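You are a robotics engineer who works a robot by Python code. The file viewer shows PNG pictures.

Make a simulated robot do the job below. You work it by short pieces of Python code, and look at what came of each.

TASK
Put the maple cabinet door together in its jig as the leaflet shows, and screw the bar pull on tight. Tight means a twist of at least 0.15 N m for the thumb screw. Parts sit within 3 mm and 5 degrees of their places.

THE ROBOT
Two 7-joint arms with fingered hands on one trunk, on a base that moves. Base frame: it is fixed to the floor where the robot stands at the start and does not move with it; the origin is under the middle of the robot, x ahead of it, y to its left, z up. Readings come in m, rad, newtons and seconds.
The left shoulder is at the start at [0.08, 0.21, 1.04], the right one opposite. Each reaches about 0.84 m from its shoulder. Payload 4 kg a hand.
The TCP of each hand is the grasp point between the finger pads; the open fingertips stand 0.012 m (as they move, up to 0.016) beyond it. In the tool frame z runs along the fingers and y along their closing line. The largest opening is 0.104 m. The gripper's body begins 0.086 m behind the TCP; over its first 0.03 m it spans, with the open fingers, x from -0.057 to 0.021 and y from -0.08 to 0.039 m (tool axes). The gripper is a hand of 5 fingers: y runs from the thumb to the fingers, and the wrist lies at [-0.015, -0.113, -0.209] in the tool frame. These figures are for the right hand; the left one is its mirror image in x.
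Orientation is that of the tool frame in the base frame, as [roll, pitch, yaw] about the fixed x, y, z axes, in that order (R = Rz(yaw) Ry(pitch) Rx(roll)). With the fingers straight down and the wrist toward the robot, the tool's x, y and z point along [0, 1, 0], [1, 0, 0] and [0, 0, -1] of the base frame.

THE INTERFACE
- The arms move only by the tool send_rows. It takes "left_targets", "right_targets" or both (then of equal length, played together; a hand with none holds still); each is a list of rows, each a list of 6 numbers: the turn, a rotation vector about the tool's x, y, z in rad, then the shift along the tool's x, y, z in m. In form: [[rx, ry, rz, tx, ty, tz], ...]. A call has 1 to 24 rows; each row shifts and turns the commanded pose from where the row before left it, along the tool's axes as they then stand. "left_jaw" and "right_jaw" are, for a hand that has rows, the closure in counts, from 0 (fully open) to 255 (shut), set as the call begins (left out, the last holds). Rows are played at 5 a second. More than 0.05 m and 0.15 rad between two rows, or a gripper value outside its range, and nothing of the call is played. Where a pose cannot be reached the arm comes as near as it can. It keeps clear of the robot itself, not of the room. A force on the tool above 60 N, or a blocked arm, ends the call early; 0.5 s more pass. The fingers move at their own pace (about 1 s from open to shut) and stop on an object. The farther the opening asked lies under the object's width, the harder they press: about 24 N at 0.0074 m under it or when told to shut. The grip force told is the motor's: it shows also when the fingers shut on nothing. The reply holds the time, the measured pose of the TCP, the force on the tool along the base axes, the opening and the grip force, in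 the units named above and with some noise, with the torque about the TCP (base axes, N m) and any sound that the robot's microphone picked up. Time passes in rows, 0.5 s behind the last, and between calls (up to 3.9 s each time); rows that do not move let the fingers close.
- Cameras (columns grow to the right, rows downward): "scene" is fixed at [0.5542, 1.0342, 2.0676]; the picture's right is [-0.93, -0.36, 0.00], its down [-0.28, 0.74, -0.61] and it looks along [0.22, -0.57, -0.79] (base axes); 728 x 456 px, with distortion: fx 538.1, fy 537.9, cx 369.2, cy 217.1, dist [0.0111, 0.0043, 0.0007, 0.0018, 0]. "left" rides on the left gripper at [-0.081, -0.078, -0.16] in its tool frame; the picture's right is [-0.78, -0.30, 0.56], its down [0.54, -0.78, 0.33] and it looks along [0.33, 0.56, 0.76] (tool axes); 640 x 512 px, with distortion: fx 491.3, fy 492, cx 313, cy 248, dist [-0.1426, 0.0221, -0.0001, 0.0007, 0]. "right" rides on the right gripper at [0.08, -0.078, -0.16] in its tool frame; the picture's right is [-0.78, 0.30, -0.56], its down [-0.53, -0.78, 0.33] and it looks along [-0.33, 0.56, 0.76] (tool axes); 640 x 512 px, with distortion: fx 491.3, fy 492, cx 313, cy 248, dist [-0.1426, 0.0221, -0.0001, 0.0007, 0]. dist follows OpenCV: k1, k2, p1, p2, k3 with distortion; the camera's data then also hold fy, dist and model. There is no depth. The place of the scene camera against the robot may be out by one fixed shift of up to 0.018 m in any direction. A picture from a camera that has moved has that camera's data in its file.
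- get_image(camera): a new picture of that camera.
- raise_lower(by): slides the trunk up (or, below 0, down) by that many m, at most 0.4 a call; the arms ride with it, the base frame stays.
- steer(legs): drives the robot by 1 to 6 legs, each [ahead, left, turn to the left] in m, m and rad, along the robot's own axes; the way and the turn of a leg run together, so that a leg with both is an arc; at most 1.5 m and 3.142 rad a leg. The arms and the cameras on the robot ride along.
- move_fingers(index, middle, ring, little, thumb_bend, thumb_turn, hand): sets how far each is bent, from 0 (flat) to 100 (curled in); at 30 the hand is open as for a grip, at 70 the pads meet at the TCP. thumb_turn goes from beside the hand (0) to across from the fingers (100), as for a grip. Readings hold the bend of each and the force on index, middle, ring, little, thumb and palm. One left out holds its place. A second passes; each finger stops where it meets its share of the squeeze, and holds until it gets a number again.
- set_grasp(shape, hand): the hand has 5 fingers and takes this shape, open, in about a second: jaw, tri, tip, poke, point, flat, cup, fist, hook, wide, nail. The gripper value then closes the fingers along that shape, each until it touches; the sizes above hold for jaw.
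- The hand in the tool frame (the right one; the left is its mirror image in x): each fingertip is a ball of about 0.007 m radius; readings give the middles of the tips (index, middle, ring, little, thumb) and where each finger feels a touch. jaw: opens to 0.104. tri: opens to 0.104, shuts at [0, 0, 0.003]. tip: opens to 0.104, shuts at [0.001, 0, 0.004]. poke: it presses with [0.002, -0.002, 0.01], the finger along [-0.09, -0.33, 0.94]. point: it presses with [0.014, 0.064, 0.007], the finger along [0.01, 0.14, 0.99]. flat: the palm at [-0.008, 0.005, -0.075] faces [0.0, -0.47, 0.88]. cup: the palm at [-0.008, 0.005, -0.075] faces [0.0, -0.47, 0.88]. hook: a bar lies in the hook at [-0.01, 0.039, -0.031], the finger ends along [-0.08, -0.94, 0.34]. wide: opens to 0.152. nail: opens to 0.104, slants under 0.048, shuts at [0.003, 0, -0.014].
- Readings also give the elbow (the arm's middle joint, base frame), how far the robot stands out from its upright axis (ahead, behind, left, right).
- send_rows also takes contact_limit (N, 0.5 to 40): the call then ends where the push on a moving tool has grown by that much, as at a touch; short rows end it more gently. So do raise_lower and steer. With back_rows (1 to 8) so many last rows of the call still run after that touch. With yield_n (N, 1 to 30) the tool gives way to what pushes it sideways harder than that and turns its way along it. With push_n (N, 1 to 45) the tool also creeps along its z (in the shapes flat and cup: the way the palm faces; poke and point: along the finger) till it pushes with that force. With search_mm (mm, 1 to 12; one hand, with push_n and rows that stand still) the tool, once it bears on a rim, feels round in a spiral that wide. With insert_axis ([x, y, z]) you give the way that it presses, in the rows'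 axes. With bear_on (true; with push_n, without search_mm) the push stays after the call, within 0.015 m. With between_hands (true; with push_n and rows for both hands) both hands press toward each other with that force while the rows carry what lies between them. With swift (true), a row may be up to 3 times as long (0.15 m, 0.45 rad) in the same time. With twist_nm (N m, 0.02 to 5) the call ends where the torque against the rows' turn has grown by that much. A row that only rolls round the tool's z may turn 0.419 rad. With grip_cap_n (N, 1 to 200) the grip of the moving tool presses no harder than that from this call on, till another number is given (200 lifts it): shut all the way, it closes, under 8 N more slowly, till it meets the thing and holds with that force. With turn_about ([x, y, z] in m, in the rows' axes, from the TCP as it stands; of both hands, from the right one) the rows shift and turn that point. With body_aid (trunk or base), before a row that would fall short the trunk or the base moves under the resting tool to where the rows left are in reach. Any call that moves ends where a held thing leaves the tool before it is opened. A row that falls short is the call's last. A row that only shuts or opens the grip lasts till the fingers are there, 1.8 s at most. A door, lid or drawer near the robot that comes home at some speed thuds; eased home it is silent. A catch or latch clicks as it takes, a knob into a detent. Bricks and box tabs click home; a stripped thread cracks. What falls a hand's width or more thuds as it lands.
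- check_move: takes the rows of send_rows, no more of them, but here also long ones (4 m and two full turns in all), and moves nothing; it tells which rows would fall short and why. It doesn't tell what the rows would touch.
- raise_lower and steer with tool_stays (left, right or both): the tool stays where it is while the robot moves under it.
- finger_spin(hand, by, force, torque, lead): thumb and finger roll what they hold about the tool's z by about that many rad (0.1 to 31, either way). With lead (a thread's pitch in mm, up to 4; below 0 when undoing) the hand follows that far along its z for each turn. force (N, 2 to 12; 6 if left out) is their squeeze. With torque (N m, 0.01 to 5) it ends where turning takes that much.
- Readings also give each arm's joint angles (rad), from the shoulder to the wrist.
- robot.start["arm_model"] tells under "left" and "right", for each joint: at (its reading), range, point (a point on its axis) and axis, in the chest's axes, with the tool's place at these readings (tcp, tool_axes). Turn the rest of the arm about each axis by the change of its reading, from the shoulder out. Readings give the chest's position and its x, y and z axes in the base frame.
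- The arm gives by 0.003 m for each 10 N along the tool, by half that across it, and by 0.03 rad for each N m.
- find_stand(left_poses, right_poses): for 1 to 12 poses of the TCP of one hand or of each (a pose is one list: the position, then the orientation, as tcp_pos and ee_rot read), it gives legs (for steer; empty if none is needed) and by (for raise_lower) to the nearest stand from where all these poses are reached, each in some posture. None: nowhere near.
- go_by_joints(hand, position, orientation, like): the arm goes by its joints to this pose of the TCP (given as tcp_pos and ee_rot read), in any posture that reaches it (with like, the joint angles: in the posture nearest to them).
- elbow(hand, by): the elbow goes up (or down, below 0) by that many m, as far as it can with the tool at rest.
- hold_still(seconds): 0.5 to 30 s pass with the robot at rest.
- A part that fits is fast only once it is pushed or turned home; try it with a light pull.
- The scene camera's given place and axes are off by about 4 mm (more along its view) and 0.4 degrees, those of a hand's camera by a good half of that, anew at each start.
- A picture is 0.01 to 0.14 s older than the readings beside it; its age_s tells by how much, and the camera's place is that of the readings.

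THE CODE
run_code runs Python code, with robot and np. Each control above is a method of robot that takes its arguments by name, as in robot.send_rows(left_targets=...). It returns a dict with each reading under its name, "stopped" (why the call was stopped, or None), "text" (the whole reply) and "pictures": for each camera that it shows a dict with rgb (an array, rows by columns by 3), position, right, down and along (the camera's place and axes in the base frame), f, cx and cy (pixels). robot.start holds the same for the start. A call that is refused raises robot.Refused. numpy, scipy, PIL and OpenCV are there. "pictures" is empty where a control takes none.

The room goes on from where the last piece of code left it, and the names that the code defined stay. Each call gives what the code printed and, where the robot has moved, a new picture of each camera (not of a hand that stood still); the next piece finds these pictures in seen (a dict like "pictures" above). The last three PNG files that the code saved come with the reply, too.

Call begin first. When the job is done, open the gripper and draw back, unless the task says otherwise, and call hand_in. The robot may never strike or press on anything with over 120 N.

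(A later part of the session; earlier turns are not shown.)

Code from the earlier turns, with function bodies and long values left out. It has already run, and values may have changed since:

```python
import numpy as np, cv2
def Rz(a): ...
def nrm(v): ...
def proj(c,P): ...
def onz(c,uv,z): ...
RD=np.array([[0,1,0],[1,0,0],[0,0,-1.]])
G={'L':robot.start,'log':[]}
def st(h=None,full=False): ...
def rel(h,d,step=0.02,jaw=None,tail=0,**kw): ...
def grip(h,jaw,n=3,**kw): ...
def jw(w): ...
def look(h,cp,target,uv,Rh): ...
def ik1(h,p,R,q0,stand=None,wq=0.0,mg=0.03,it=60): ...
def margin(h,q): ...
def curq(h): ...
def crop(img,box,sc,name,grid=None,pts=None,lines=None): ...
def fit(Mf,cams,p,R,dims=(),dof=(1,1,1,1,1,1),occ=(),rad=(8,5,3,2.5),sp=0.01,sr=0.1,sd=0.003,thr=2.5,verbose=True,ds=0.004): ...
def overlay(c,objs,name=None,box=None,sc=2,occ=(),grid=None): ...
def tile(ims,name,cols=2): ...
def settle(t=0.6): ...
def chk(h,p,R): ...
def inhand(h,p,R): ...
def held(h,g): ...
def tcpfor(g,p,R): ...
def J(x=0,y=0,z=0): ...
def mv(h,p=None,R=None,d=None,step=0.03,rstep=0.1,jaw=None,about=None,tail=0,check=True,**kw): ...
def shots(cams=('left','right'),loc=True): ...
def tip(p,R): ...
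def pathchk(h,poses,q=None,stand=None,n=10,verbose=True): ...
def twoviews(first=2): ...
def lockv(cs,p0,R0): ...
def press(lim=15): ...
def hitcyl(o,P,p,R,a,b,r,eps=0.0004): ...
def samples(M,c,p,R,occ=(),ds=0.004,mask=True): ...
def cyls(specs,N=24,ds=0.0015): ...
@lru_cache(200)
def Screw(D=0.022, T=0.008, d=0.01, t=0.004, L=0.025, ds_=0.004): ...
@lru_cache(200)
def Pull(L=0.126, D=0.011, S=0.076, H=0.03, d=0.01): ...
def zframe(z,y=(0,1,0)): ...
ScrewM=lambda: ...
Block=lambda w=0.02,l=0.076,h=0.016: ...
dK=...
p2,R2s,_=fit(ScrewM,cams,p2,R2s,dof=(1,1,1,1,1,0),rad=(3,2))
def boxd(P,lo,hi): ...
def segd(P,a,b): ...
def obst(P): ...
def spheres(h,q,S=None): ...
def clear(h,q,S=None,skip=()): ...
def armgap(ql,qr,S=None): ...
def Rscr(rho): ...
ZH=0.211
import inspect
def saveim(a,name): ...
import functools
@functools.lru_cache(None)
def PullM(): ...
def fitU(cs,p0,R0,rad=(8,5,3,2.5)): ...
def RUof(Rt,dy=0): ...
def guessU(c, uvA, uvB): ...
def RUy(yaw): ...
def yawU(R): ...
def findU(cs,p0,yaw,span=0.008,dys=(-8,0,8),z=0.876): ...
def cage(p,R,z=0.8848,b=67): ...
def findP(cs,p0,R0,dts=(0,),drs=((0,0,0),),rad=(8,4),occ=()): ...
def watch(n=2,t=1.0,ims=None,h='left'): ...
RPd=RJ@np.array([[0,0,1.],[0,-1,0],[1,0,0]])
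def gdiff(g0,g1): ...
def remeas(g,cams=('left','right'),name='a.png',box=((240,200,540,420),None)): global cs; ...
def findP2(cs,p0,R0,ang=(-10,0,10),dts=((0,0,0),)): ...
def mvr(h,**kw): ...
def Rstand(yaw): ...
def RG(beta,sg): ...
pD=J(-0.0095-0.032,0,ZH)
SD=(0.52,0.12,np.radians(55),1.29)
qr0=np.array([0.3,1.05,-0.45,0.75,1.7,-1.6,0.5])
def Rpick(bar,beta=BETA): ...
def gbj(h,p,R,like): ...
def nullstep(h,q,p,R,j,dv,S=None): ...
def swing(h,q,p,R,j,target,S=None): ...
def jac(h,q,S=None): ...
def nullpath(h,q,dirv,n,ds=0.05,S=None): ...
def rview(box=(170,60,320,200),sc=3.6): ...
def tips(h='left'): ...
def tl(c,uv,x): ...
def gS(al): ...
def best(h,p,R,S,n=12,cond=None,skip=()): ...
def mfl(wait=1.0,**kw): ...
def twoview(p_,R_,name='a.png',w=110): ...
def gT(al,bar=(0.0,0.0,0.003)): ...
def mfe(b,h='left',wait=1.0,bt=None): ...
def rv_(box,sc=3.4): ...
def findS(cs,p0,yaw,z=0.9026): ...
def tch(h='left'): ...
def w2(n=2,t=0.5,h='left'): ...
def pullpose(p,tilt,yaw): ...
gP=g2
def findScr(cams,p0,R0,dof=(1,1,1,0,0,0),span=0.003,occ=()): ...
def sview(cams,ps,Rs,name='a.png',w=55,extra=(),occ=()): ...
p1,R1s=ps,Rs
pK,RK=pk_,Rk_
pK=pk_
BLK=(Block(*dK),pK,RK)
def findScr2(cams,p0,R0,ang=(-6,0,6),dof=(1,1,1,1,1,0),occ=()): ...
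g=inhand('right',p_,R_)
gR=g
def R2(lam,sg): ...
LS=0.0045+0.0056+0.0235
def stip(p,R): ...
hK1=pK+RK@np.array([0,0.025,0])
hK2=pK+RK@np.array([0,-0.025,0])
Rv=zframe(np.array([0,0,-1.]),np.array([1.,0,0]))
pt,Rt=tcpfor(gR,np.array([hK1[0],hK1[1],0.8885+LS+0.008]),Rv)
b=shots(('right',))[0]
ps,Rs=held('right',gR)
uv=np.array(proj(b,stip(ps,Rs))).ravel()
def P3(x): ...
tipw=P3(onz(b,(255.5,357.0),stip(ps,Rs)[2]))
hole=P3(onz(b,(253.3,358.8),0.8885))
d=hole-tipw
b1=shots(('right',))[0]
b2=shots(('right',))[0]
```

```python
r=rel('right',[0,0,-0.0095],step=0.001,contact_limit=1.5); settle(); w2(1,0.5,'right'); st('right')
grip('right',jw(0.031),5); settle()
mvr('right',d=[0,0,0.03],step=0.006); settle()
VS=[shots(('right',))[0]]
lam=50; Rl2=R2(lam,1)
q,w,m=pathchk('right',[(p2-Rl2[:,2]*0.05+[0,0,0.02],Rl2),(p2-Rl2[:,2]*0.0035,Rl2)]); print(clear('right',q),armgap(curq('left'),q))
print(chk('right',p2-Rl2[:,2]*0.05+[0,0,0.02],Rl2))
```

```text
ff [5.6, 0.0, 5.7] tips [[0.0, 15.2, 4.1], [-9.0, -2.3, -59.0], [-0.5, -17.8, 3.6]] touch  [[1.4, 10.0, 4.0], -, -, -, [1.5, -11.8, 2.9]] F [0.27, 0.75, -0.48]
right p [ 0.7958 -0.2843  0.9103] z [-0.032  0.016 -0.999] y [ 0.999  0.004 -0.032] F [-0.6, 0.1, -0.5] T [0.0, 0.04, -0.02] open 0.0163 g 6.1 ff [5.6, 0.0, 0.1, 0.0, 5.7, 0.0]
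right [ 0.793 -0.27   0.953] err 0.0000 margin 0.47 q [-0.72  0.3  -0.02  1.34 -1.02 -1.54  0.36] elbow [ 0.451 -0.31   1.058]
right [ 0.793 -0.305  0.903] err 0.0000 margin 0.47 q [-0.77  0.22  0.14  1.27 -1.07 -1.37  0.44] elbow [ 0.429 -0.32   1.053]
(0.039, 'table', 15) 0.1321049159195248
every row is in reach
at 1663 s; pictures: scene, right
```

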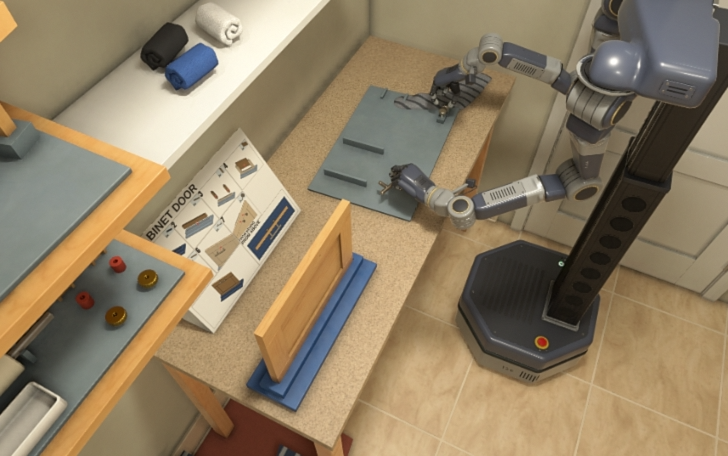

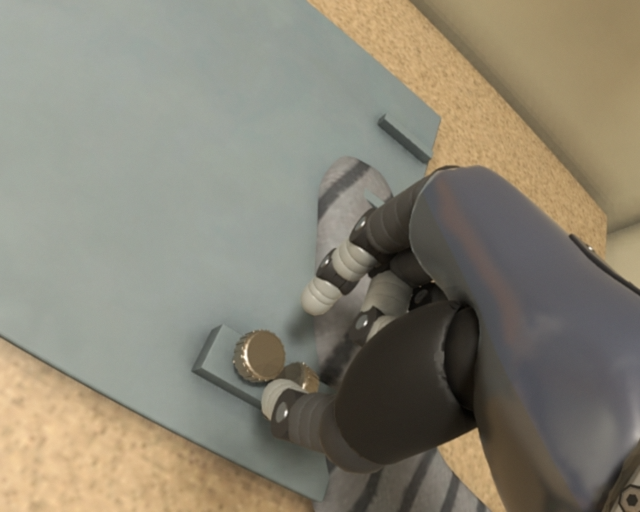

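```python
VS=[]
for cp,Rh_ in (([0.74,-0.30,1.13],Rz(20)@RD),([0.66,-0.33,1.08],Rz(40)@RD),([0.72,-0.20,1.09],Rz(-10)@RD)):
    p,R=look('right',cp,[0.793,-0.305,0.9],(170,250),Rh_)
    q,w,m=pathchk('right',[(p,R)],verbose=False); cl_=clear('right',q); print(p.round(3),round(w,4),round(m,2),cl_)
    if w<0.002 and cl_[0]>0.035:
        mv('right',p=p,R=R,step=0.02,rstep=0.08); settle(); VS.append(shots(('right',))[0])
pK,RK,_=fit(lambda:Block(*dK),VS,pK,RK,dof=(1,1,1,0,0,1),occ=[(ScrewM(),p1,R1s)]); BLK=(Block(*dK),pK,RK)
R2s=zframe(nrm(np.array([0.007,-0.96,-0.28])),np.array([1.,0,0]))
p2,R2s=findScr2(VS,p2+[-0.001,0.001,-0.0006],R2s,occ=[BLK],ang=(-4,4))
p1,R1s=findScr(VS,np.array([0.7945,-0.283,0.9068]),zframe(nrm(np.array([0,0.1,-1.])),np.array([1.,0,0])),occ=[BLK])
sview(VS,p2,R2s,extra=[(ScrewM(),p1,R1s),BLK],w=75,occ=[BLK])
```

```text
[ 0.797 -0.365  0.953] 0.0 0.43 (0.088, 'table', 13)
[ 0.8   -0.363  0.945] 0.0 0.48 (0.092, 'table', 13)
[ 0.755 -0.34   0.956] 0.0 0.52 (0.101, 'table', 13)
fit p [ 0.7928 -0.3052  0.8886] dp [-0.4 -0.1  0.1] drot(obj,deg) [ 0.    0.   -0.09] dims [] res [(137, 0.24), (138, 0.25), (152, 0.25)]
screw score 0.94 [ 0.791  -0.3065  0.9009] [ 0.013 -0.95  -0.312]
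screw score 0.98 [ 0.7938 -0.2824  0.9069] [ 0.     0.1   -0.995]
at 1671 s; pictures: scene, right, a.png
```

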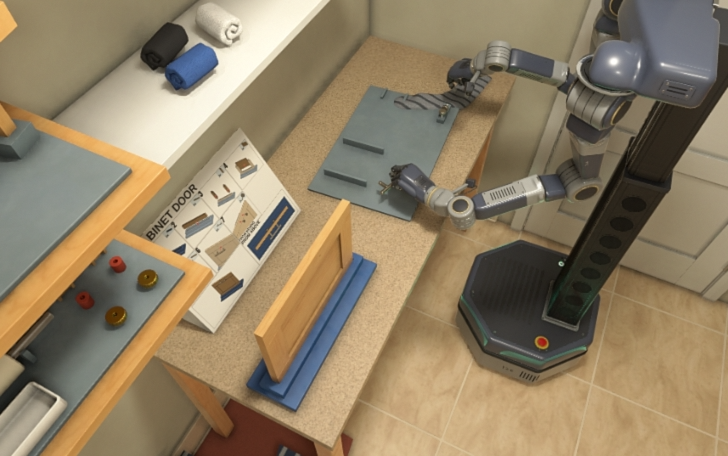

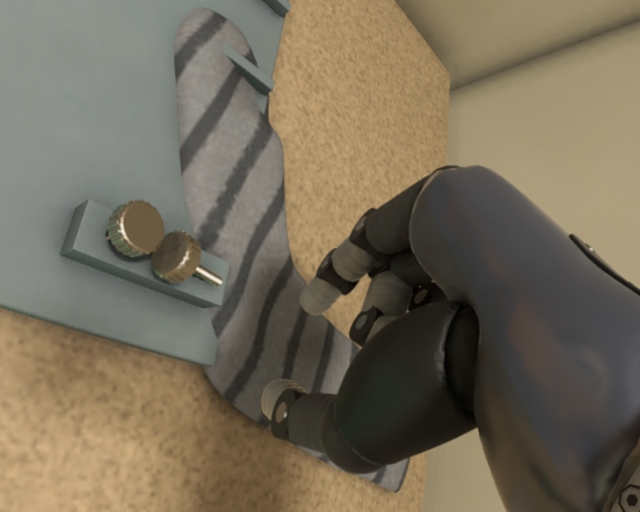

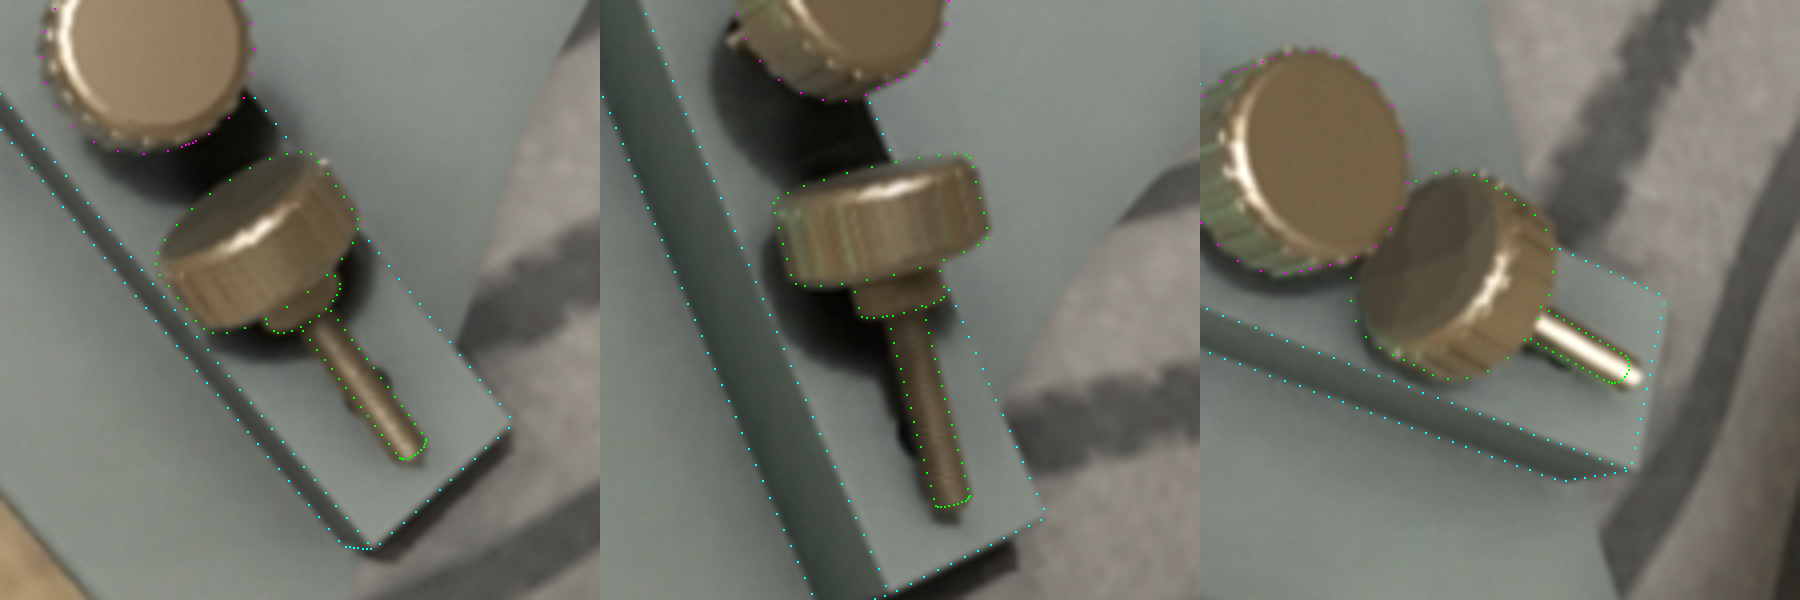

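```python
LS=0.0355
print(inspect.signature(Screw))
Rl2=zframe(np.array([0.01,-np.sin(np.radians(50)),-np.cos(np.radians(50))])/1.00005,R2s[:,1])
pt=p2-Rl2[:,2]*0.0033
mv('right',p=pt+[0,0.0,0.07],R=Rl2,step=0.015,rstep=0.08)
grip('right',jw(0.030),3)
mv('right',p=pt+[0,0,0.022],R=Rl2,step=0.008); settle()
a=shots(('right',))[0]
p_,R_=findScr([a],p2,R2s,dof=(1,1,0,0,0,0),occ=[BLK,(ScrewM(),p1,R1s)],span=0.001); print(inhand('right',p_,R_)[0])
mv('right',p=pt+[0,0,0.006],R=Rl2,step=0.003); settle()
b=shots(('right',))[0]
sview([a,b],p2,R2s,extra=[(ScrewM(),p1,R1s),BLK],w=85,occ=[BLK]); print(inhand('right',p2,R2s)[0])
```

```text
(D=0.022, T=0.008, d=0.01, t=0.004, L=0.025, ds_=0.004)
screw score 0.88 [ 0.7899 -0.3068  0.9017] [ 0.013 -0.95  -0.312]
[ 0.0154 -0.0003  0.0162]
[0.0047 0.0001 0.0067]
at 1678 s; pictures: scene, right, a.png
```

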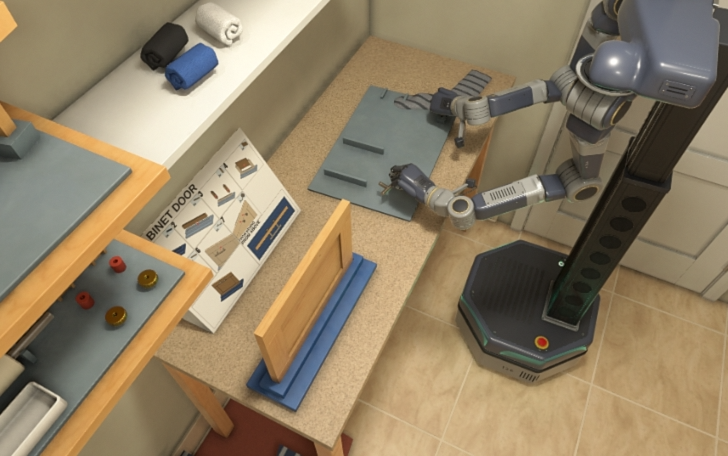

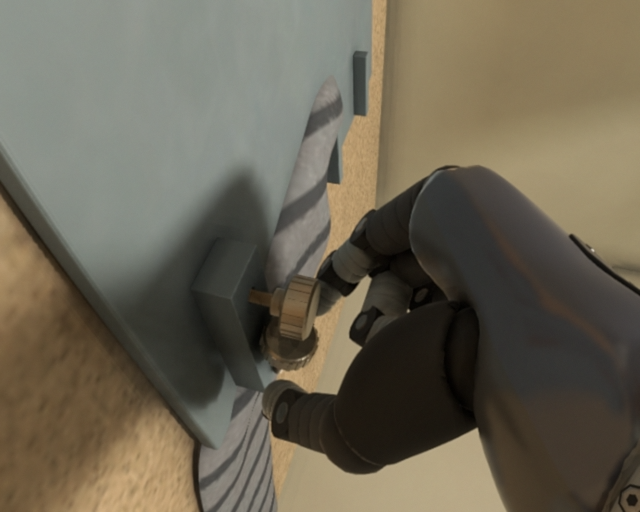

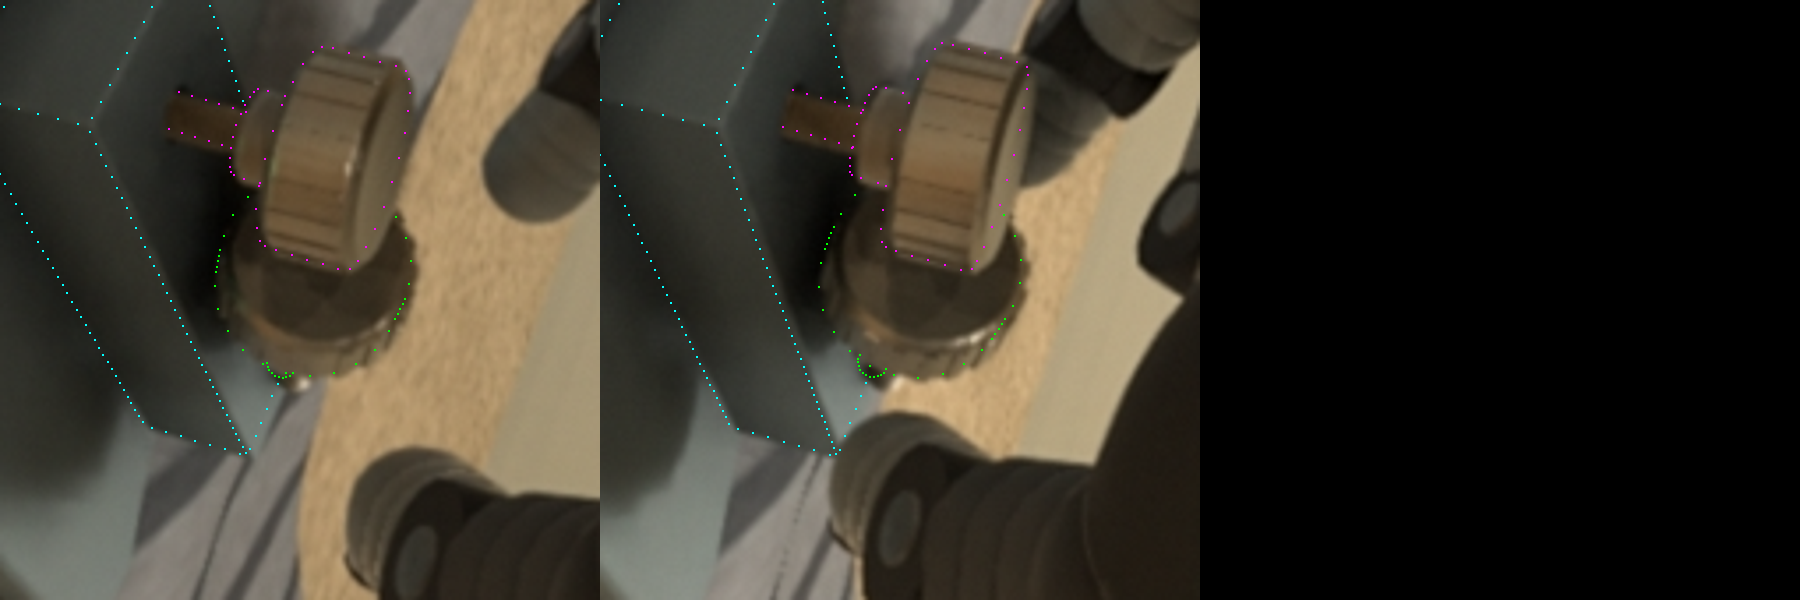

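```python
mv('right',p=pt+[0,0,0.0006],R=Rl2,step=0.002); settle()
grip('right',jw(0.026),3)
grip('right',255,3,grip_cap_n=6); w2(2,0.5,'right')
a=shots(('right',))[0]
mvr('right',d=[0,-0.001,0.005],step=0.001); settle(); w2(1,0.5,'right')
if G['L']['right_finger forces'][4]>3:
    mvr('right',d=[0,-0.002,0.035],step=0.004); settle(); w2(1,0.5,'right')
b=shots(('right',))[0]
tile([crop(x['rgb'],(200,250,380,420),4,None,grid=10) for x in (a,b)],'a.png')
```

```text
ff [6.9, 0.1, 7.0] tips [[-0.1, 15.9, 5.0], [-7.8, -2.9, -57.8], [0.5, -16.2, 3.4]] touch  [[0.2, 11.7, 4.4], -, -, -, [-0.3, -10.4, 3.6]] F [0.44, -0.57, -0.42]
  ff [7.1, 0.0, 7.0] tips [[-0.1, 15.9, 5.0], [-8.4, -2.0, -57.7], [0.5, -16.2, 3.4]] touch  [[0.3, 10.9, 3.2], -, -, -, [-0.1, -11.7, 4.0]] F [-0.21, 0.27, 0.38]
  ff [7.1, 0.1, 7.0] tips [[-0.1, 15.9, 5.0], [-8.4, -2.0, -57.7], [0.5, -16.2, 3.4]] touch  [[0.1, 10.9, 4.7], -, -, -, [-0.4, -10.5, 4.8]] F [0.12, 0.12, -0.24]
  ff [7.0, 0.0, 6.9] tips [[-0.1, 15.9, 5.0], [-8.4, -2.0, -57.7], [0.5, -16.2, 3.4]] touch  [[0.4, 11.1, 3.9], -, -, -, [0.7, -11.1, 3.0]] F [0.0, 0.22, -0.77]
at 1690 s; pictures: scene, right, a.png
```

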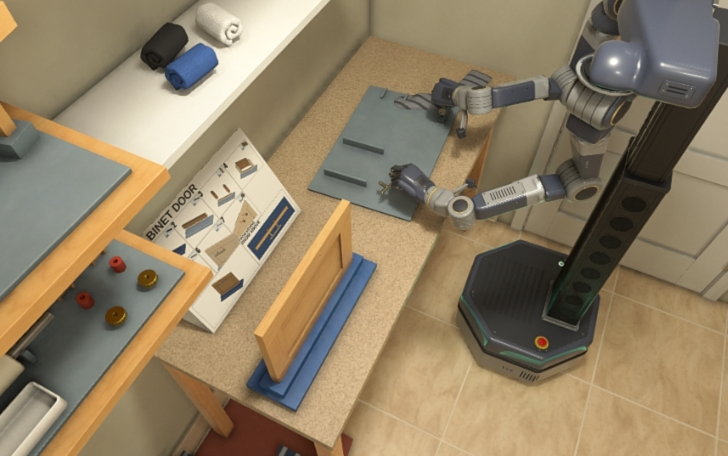

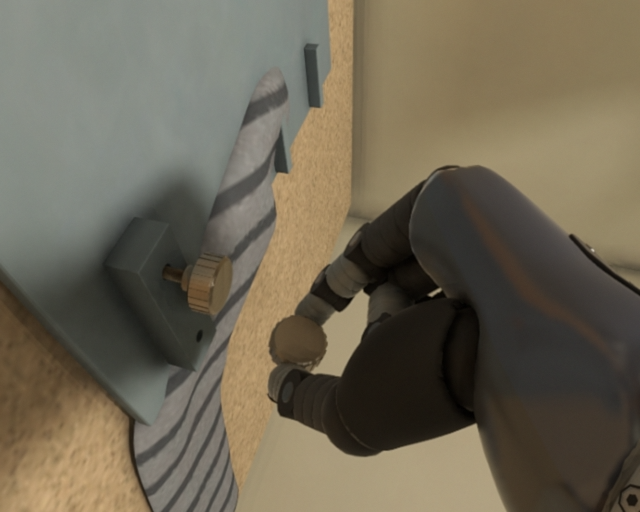

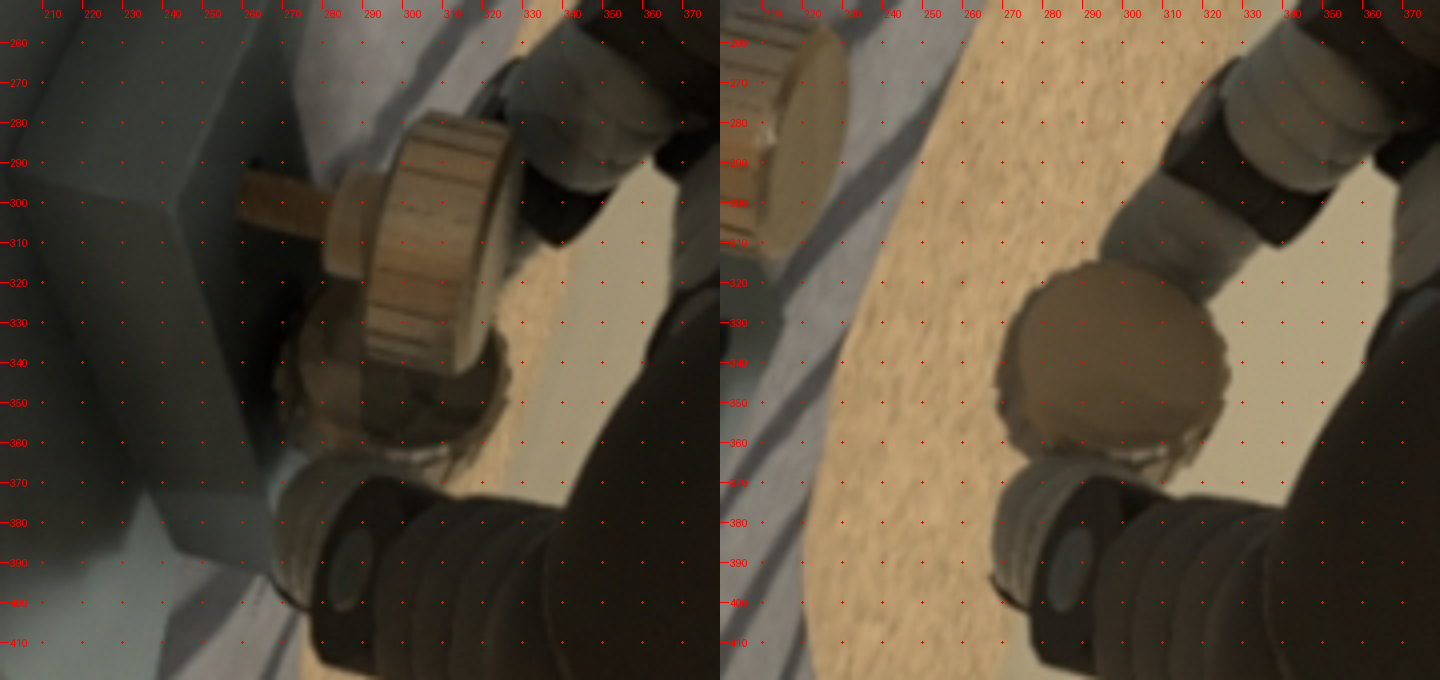

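```python
@functools.lru_cache(None)
def ScrewM(): return Screw(0.022,0.009,0.0096,0.0056,0.0250,0.0042)
g2R=(np.array([0.0002,0,0.0038]),Rl2.T@R2s); print(g2R[1][:,2])
Rup=zframe(np.array([0,0,-1.]),np.array([1.,0,0]))
mvr('right',d=[0.02,0.04,0.02],step=0.008)
pt,Rt=tcpfor(g2R,np.array([0.84,-0.19,0.96]),Rup)
mvr('right',p=pt,R=Rt,step=0.008,rstep=0.05)
pt,Rt=tcpfor(g2R,np.array([0.85,-0.085,0.955]),Rup)
q,w,m=pathchk('right',[(pt,Rt)]); print(armgap(curq('left'),q))
if armgap(curq('left'),q)>0.03: mvr('right',p=pt,R=Rt,step=0.008,rstep=0.05)
settle(); w2(1,0.5,'right')
cs=shots()
p_,R_=findScr2(cs,*held('right',g2R)); g=inhand('right',p_,R_); print(g[0],g[1][:,2],'tip in hand',inhand('right',stip(p_,R_),R_)[0])
sview(cs,p_,R_,w=60)
```

```text
[-0.3712  0.0025  0.9286]
right [ 0.85  -0.087  0.958] err 0.0000 margin 0.89 q [-0.29  0.4  -0.32  1.4   0.04 -1.05  0.71] elbow [ 0.494 -0.336  1.066]
0.12741850559579565
  ff [7.0, 0.0, 7.0] tips [[1.4, 14.6, 4.2], [-8.4, -2.0, -57.7], [-0.5, -17.7, 2.3]] touch  [[0.6, 11.0, 3.8], -, -, -, [0.0, -11.6, 2.9]] F [-0.01, -0.49, -0.34]
screw score 0.89 [ 0.8481 -0.0846  0.9567] [-0.004 -0.06  -0.998]
[ 0.0016 -0.0005  0.0026] [-0.4238 -0.0007  0.9058] tip in hand [-0.0135 -0.0006  0.0348]
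at 1702 s; pictures: scene, right, a.png
```

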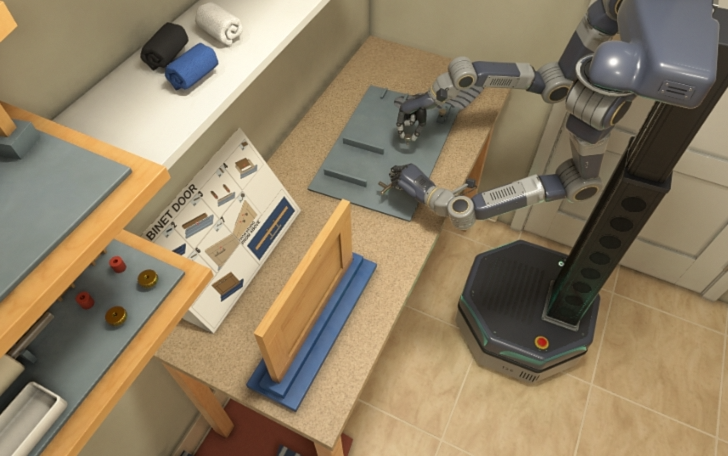

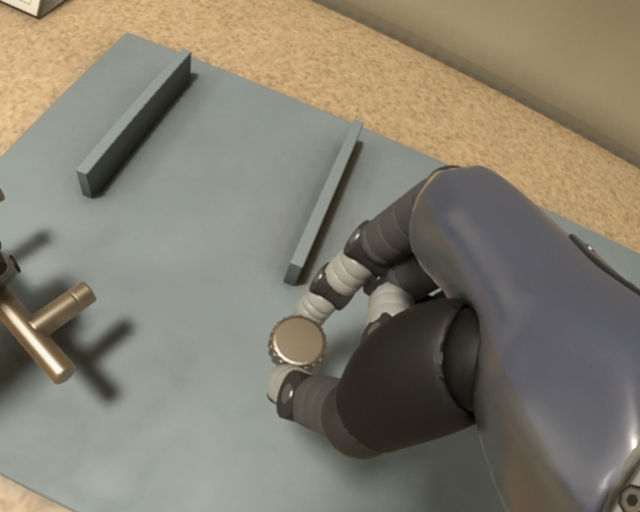

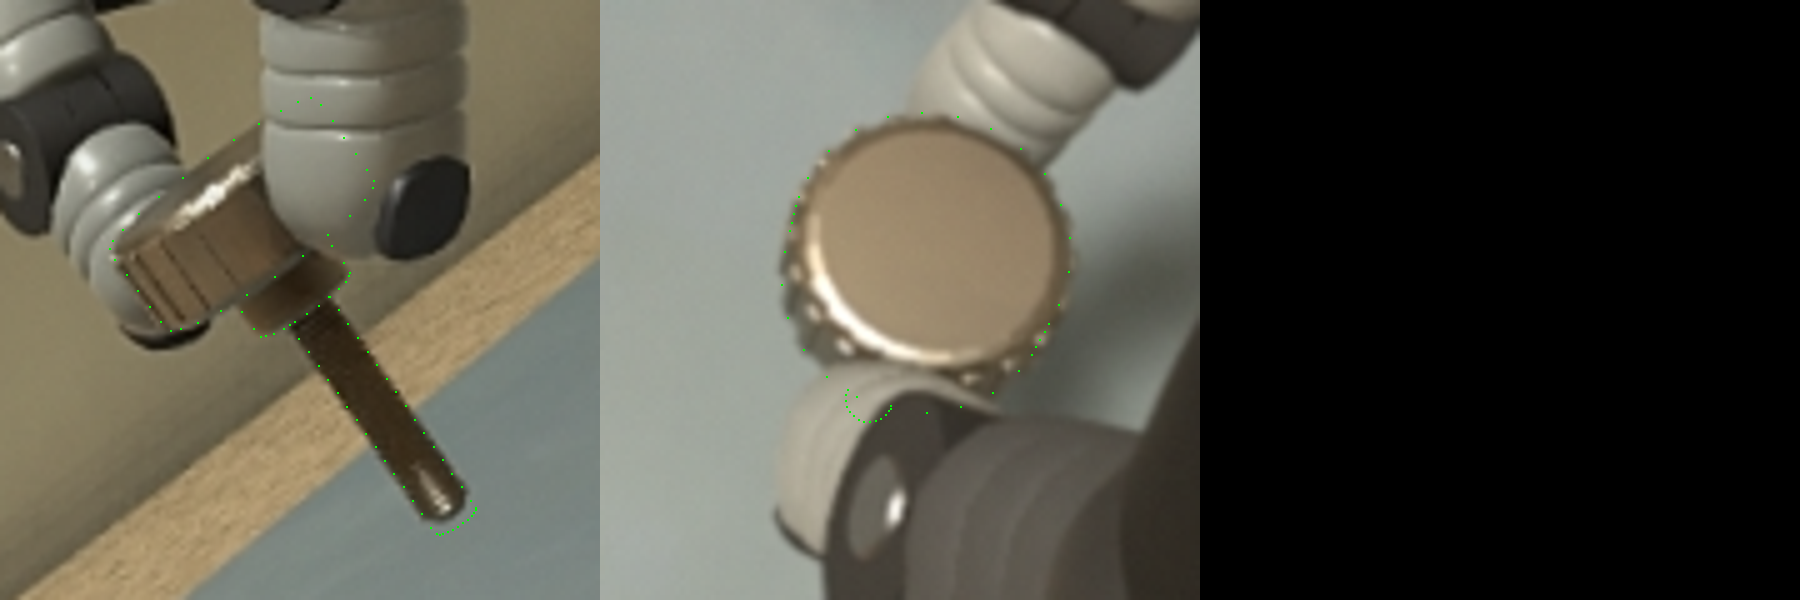

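```python
@functools.lru_cache(None)
def ScrewM(): return Screw(0.022,0.009,0.0096,0.0056,0.0240,0.0042)
LS=0.0344
g2R=(np.array([0.0012,-0.0004,0.003]),g[1])
hK2=pK+RK@np.array([0,-0.025,0]); hK1=pK+RK@np.array([0,0.025,0])
pt,Rt=tcpfor(g2R,np.array([0.82,-0.25,0.965]),Rup); mvr('right',p=pt,R=Rt,step=0.012)
pt,Rt=tcpfor(g2R,np.array([hK2[0]-0.003,hK2[1]-0.018,0.8886+LS+0.03]),Rup); mvr('right',p=pt,R=Rt,step=0.012)
pt,Rt=tcpfor(g2R,np.array([hK2[0]-0.003,hK2[1]-0.018,0.8886+LS+0.008]),Rup); mvr('right',p=pt,R=Rt,step=0.006); settle()
b=shots(('right',))[0]
ps,Rs=held('right',g2R); print(proj(b,hK2))
overlay(b,[(ScrewM(),ps,Rs),BLK],name='a.png',box=(180,290,340,430),sc=6,grid=10)
```

```text
[[253.0642 361.1282]]
at 1709 s; pictures: scene, right, a.png
```

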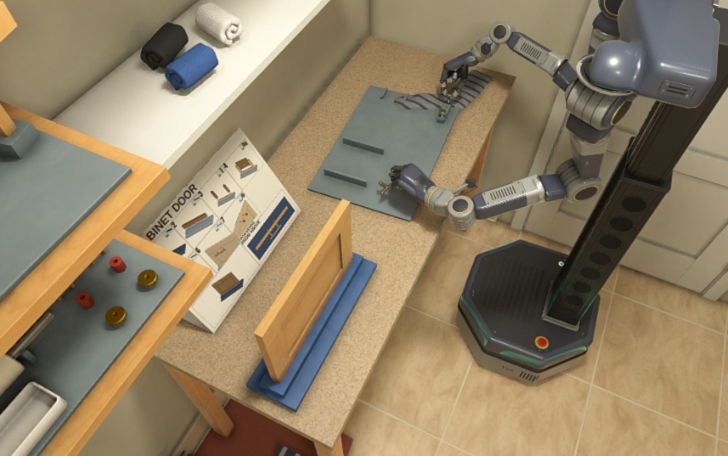

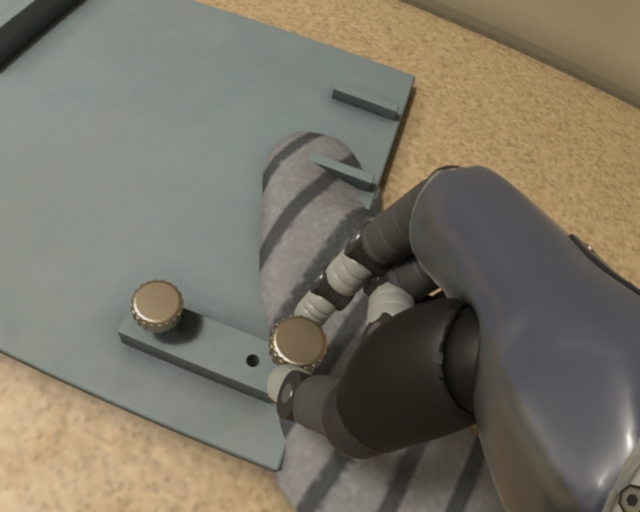

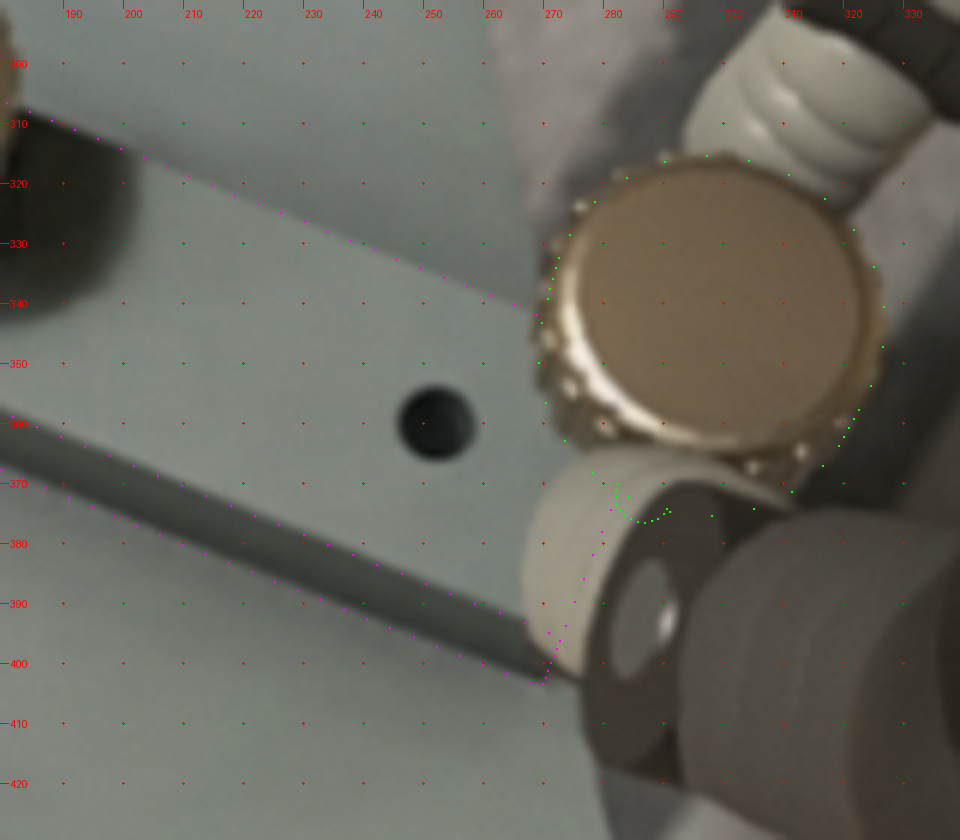

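```python
hole=P3(onz(b,(252.2,360.0),0.8886)); print(hole)
pt,Rt=tcpfor(g2R,hole+[0,0,LS+0.004],Rup); mvr('right',p=pt,R=Rt,step=0.004); settle()
b1=shots(('right',))[0]
r=rel('right',[0,0,-0.008],step=0.001,contact_limit=1.2); settle(); w2(1,1.0,'right')
b2=shots(('right',))[0]
tile([crop(x['rgb'],(215,295,345,410),6,None,grid=10) for x in (b1,b2)],'a.png')
```

```text
[ 0.7926 -0.3296  0.8886]
  ff [7.0, 0.1, 7.0] tips [[0.1, 16.0, 4.9], [-8.4, -2.0, -57.7], [0.8, -16.0, 3.1]] touch  [[-0.6, 10.6, 3.1], -, -, -, [0.7, -11.4, 2.6]] F [0.17, -0.17, -0.21]
at 1715 s; pictures: scene, right, a.png
```

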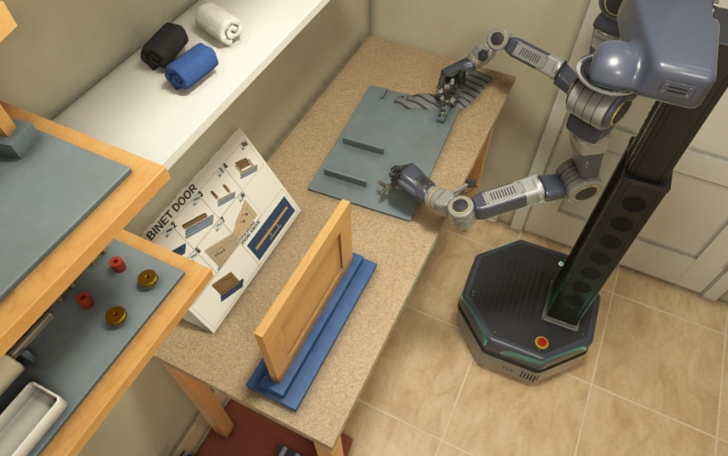

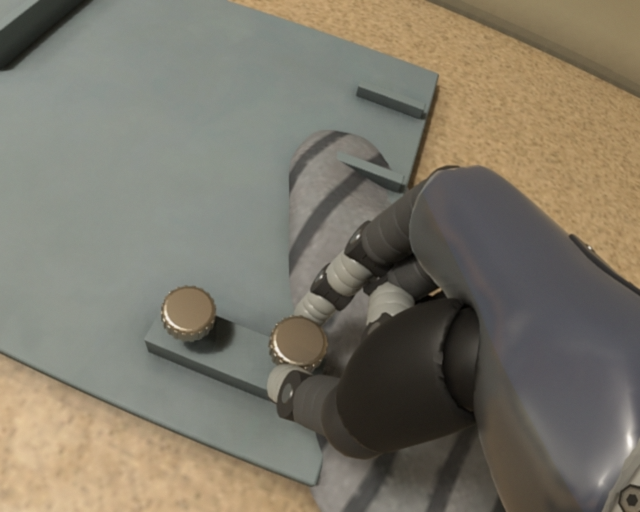

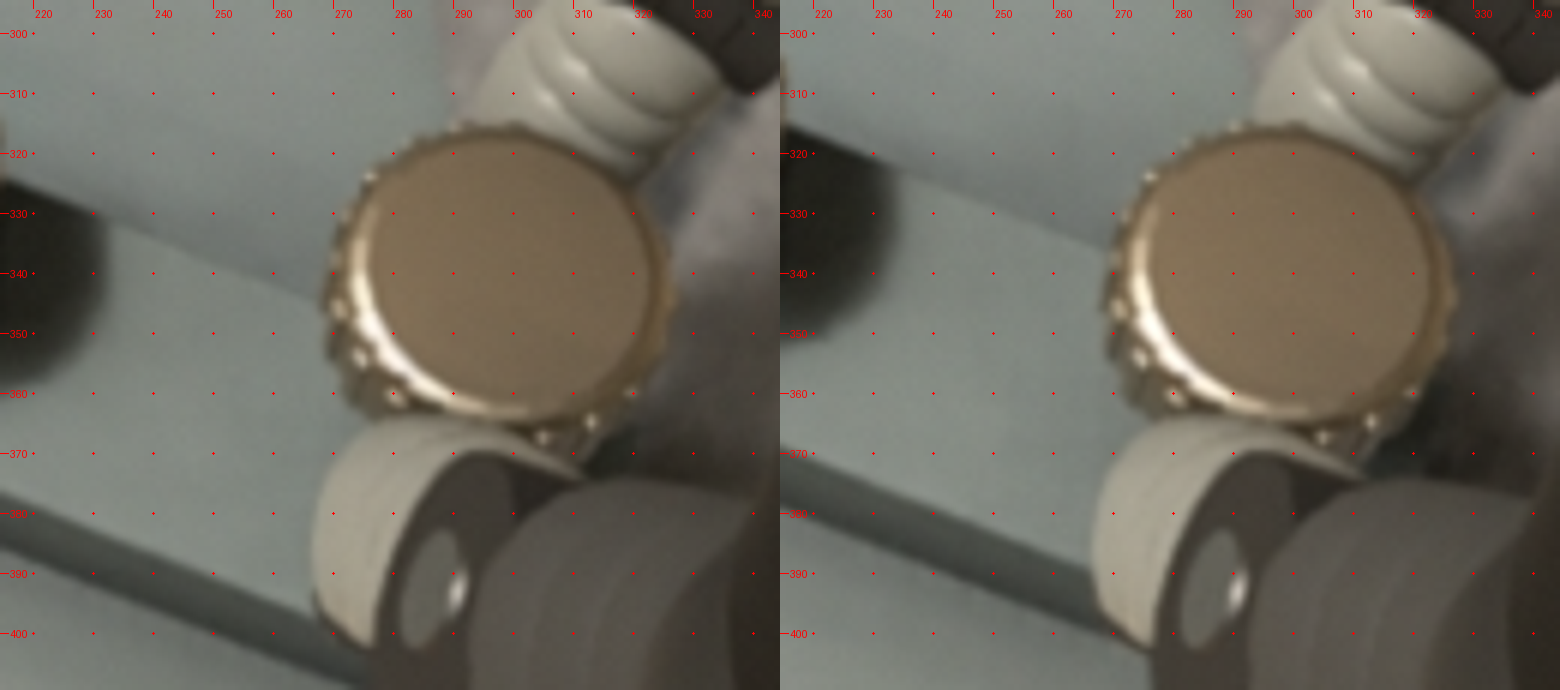

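```python
r=rel('right',[0,0,-0.011],step=0.001,contact_limit=1.2); settle(); w2(1,0.5,'right'); st('right')
grip('right',jw(0.031),5); settle()
mvr('right',d=[0,0,0.035],step=0.006); settle()
VS=[]
for cp,Rh_ in (([0.74,-0.30,1.13],Rz(20)@RD),([0.66,-0.33,1.08],Rz(40)@RD),([0.72,-0.20,1.09],Rz(-10)@RD)):
    p,R=look('right',cp,[0.793,-0.305,0.9],(170,250),Rh_)
    mv('right',p=p,R=R,step=0.02,rstep=0.08); settle(); VS.append(shots(('right',))[0])
p2=np.array([hole[0],hole[1],0.9069]); 
pK,RK,_=fit(lambda:Block(*dK),VS,pK,RK,dof=(1,1,1,0,0,1),occ=[(ScrewM(),p1,R1s),(ScrewM(),p2,Rup)]); BLK=(Block(*dK),pK,RK)
p2,R2s=findScr(VS,p2,Rup,occ=[BLK])
p1,R1s=findScr(VS,p1,R1s,occ=[BLK])
hK2=pK+RK@np.array([0,-0.0247,0]); hK1=pK+RK@np.array([0,0.025,0])
def leanaxis(p,h): return nrm((h+[0,0,-0.0075])-p)
print(leanaxis(p1,hK1),leanaxis(p2,hK2))
sview(VS,p2,R2s,extra=[(ScrewM(),p1,R1s),BLK],w=100,occ=[BLK])
```

```text
ff [7.0, 0.0, 7.0] tips [[0.1, 16.0, 4.9], [-8.4, -2.0, -57.7], [0.8, -16.0, 3.1]] touch  [[0.6, 11.0, 4.1], -, -, -, [-0.1, -11.3, 3.2]] F [0.32, 0.2, -0.63]
right p [ 0.7932 -0.3326  0.9106] z [ 0.001  0.422 -0.907] y [ 1.    -0.002  0.   ] F [-0.5, -0.5, 0.2] T [0.05, -0.02, 0.0] open 0.0154 g 5.8 ff [7.0, 0.0, 0.1, 0.0, 7.0, 0.0]
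fit p [ 0.7924 -0.3049  0.8893] dp [-0.4  0.3  0.7] drot(obj,deg) [0.   0.   0.04] dims [] res [(131, 0.26), (126, 0.26), (144, 0.27)]
screw score 0.95 [ 0.7917 -0.3295  0.9077] [ 0.  0. -1.]
screw score 0.98 [ 0.7937 -0.282   0.9069] [ 0.     0.1   -0.995]
[-0.0281  0.0845 -0.996 ] [ 0.0066 -0.0021 -1.    ]
at 1732 s; pictures: scene, right, a.png
```

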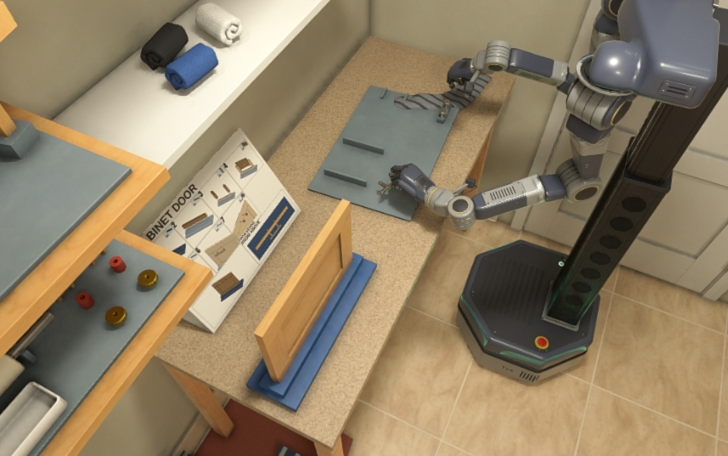

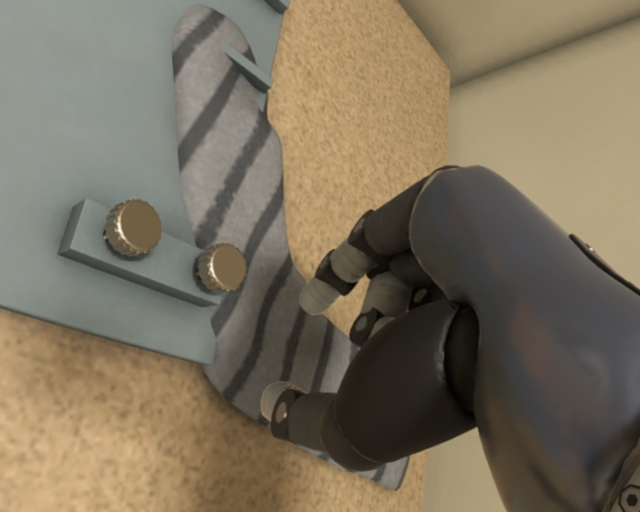

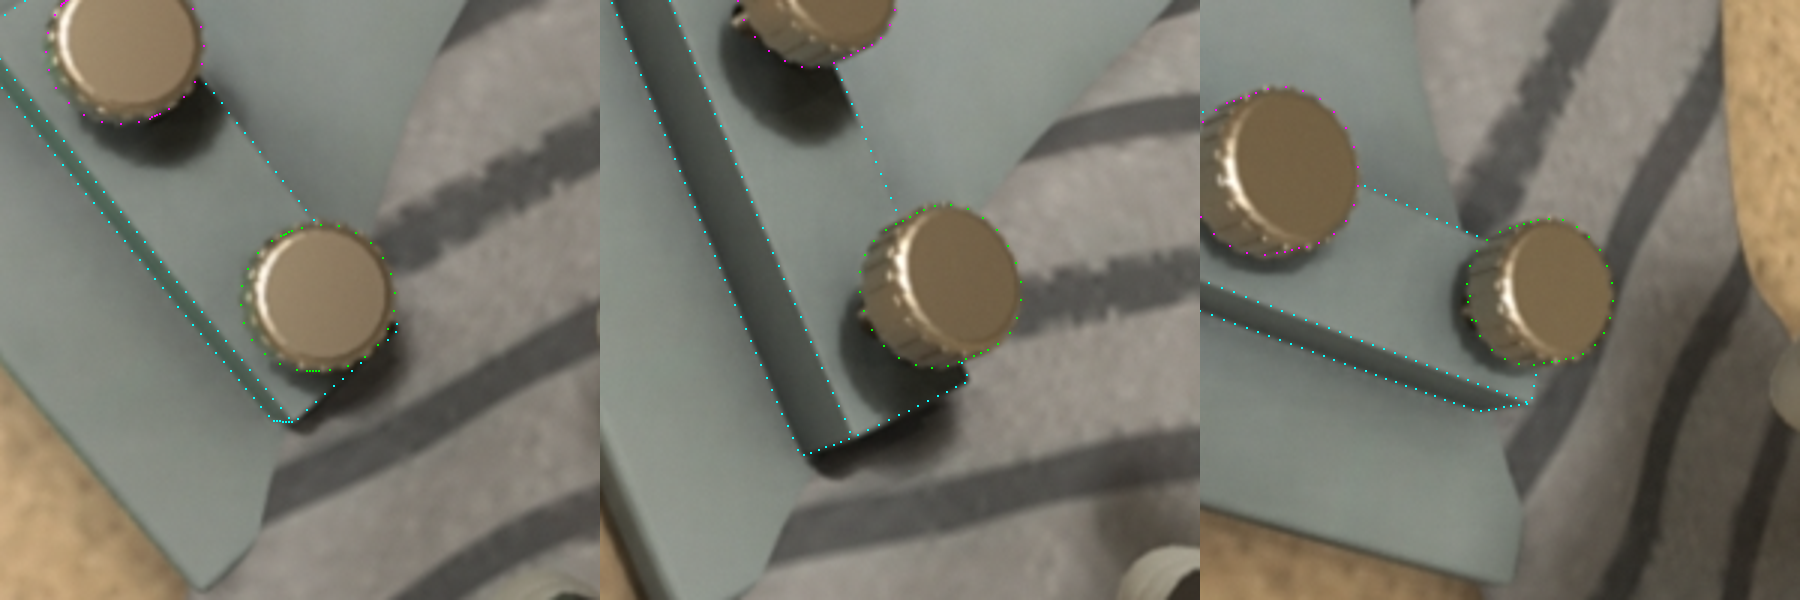

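```python
def pickScrew(p,R,ydir,check=True):
    Rt=zframe(R[:,2],np.array(ydir,float))
    mv('right',p=p-Rt[:,2]*0.045,R=Rt,step=0.015,rstep=0.08)
    grip('right',jw(0.030),3)
    mv('right',p=p-Rt[:,2]*0.018,R=Rt,step=0.005); settle()
    a=shots(('right',))[0]; p_,R_=findScr([a],p,R,dof=(1,1,0,0,0,0),occ=[BLK],span=0.002); print(inhand('right',p_,R_)[0])
    mv('right',p=p_-Rt[:,2]*0.0036,R=Rt,step=0.003); settle()
    b=shots(('right',))[0]; p_,R_=findScr([b],p_,R,dof=(1,1,0,0,0,0),occ=[BLK],span=0.001); g=inhand('right',p_,R_)[0]; print(g)
    sview([a,b],p_,R_,extra=[BLK],occ=[BLK],w=80)
    return Rt,g
Rt,g=pickScrew(p2,R2s,[1,0,0])
if np.hypot(g[0],g[1])<0.002:
    rel('right',Rt@np.array([g[0]*0.6,g[1]*0.6,0]),step=0.001); settle()
    grip('right',jw(0.026),3)
    grip('right',255,3,grip_cap_n=6); w2(1,0.5,'right')
    mvr('right',d=-Rt[:,2]*0.018,step=0.002); mvr('right',d=-Rt[:,2]*0.02,step=0.005); settle(); w2(1,0.5,'right')
```

```text
screw score 0.91 [ 0.7924 -0.3292  0.9077] [ 0.  0. -1.]
[-0.0011  0.0011  0.0183]
screw score 0.89 [ 0.7922 -0.3294  0.9077] [ 0.  0. -1.]
[0.0005 0.0003 0.004 ]
  ff [4.9, 0.1, 5.0] tips [[0.0, 15.8, 4.1], [-8.8, -2.6, -57.4], [0.6, -16.5, 2.4]] touch  [[0.2, 10.7, 4.5], -, -, -, [-0.1, -9.9, 3.4]] F [-0.38, -0.2, 0.2]
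  ff [4.8, 0.0, 4.9] tips [[0.0, 15.8, 4.1], [-8.8, -2.6, -57.4], [0.6, -16.5, 2.4]] touch  [[0.3, 10.7, 4.6], -, -, -, [-0.2, -10.1, 3.0]] F [0.21, 0.13, -0.51]
at 1747 s; pictures: scene, right, a.png
```

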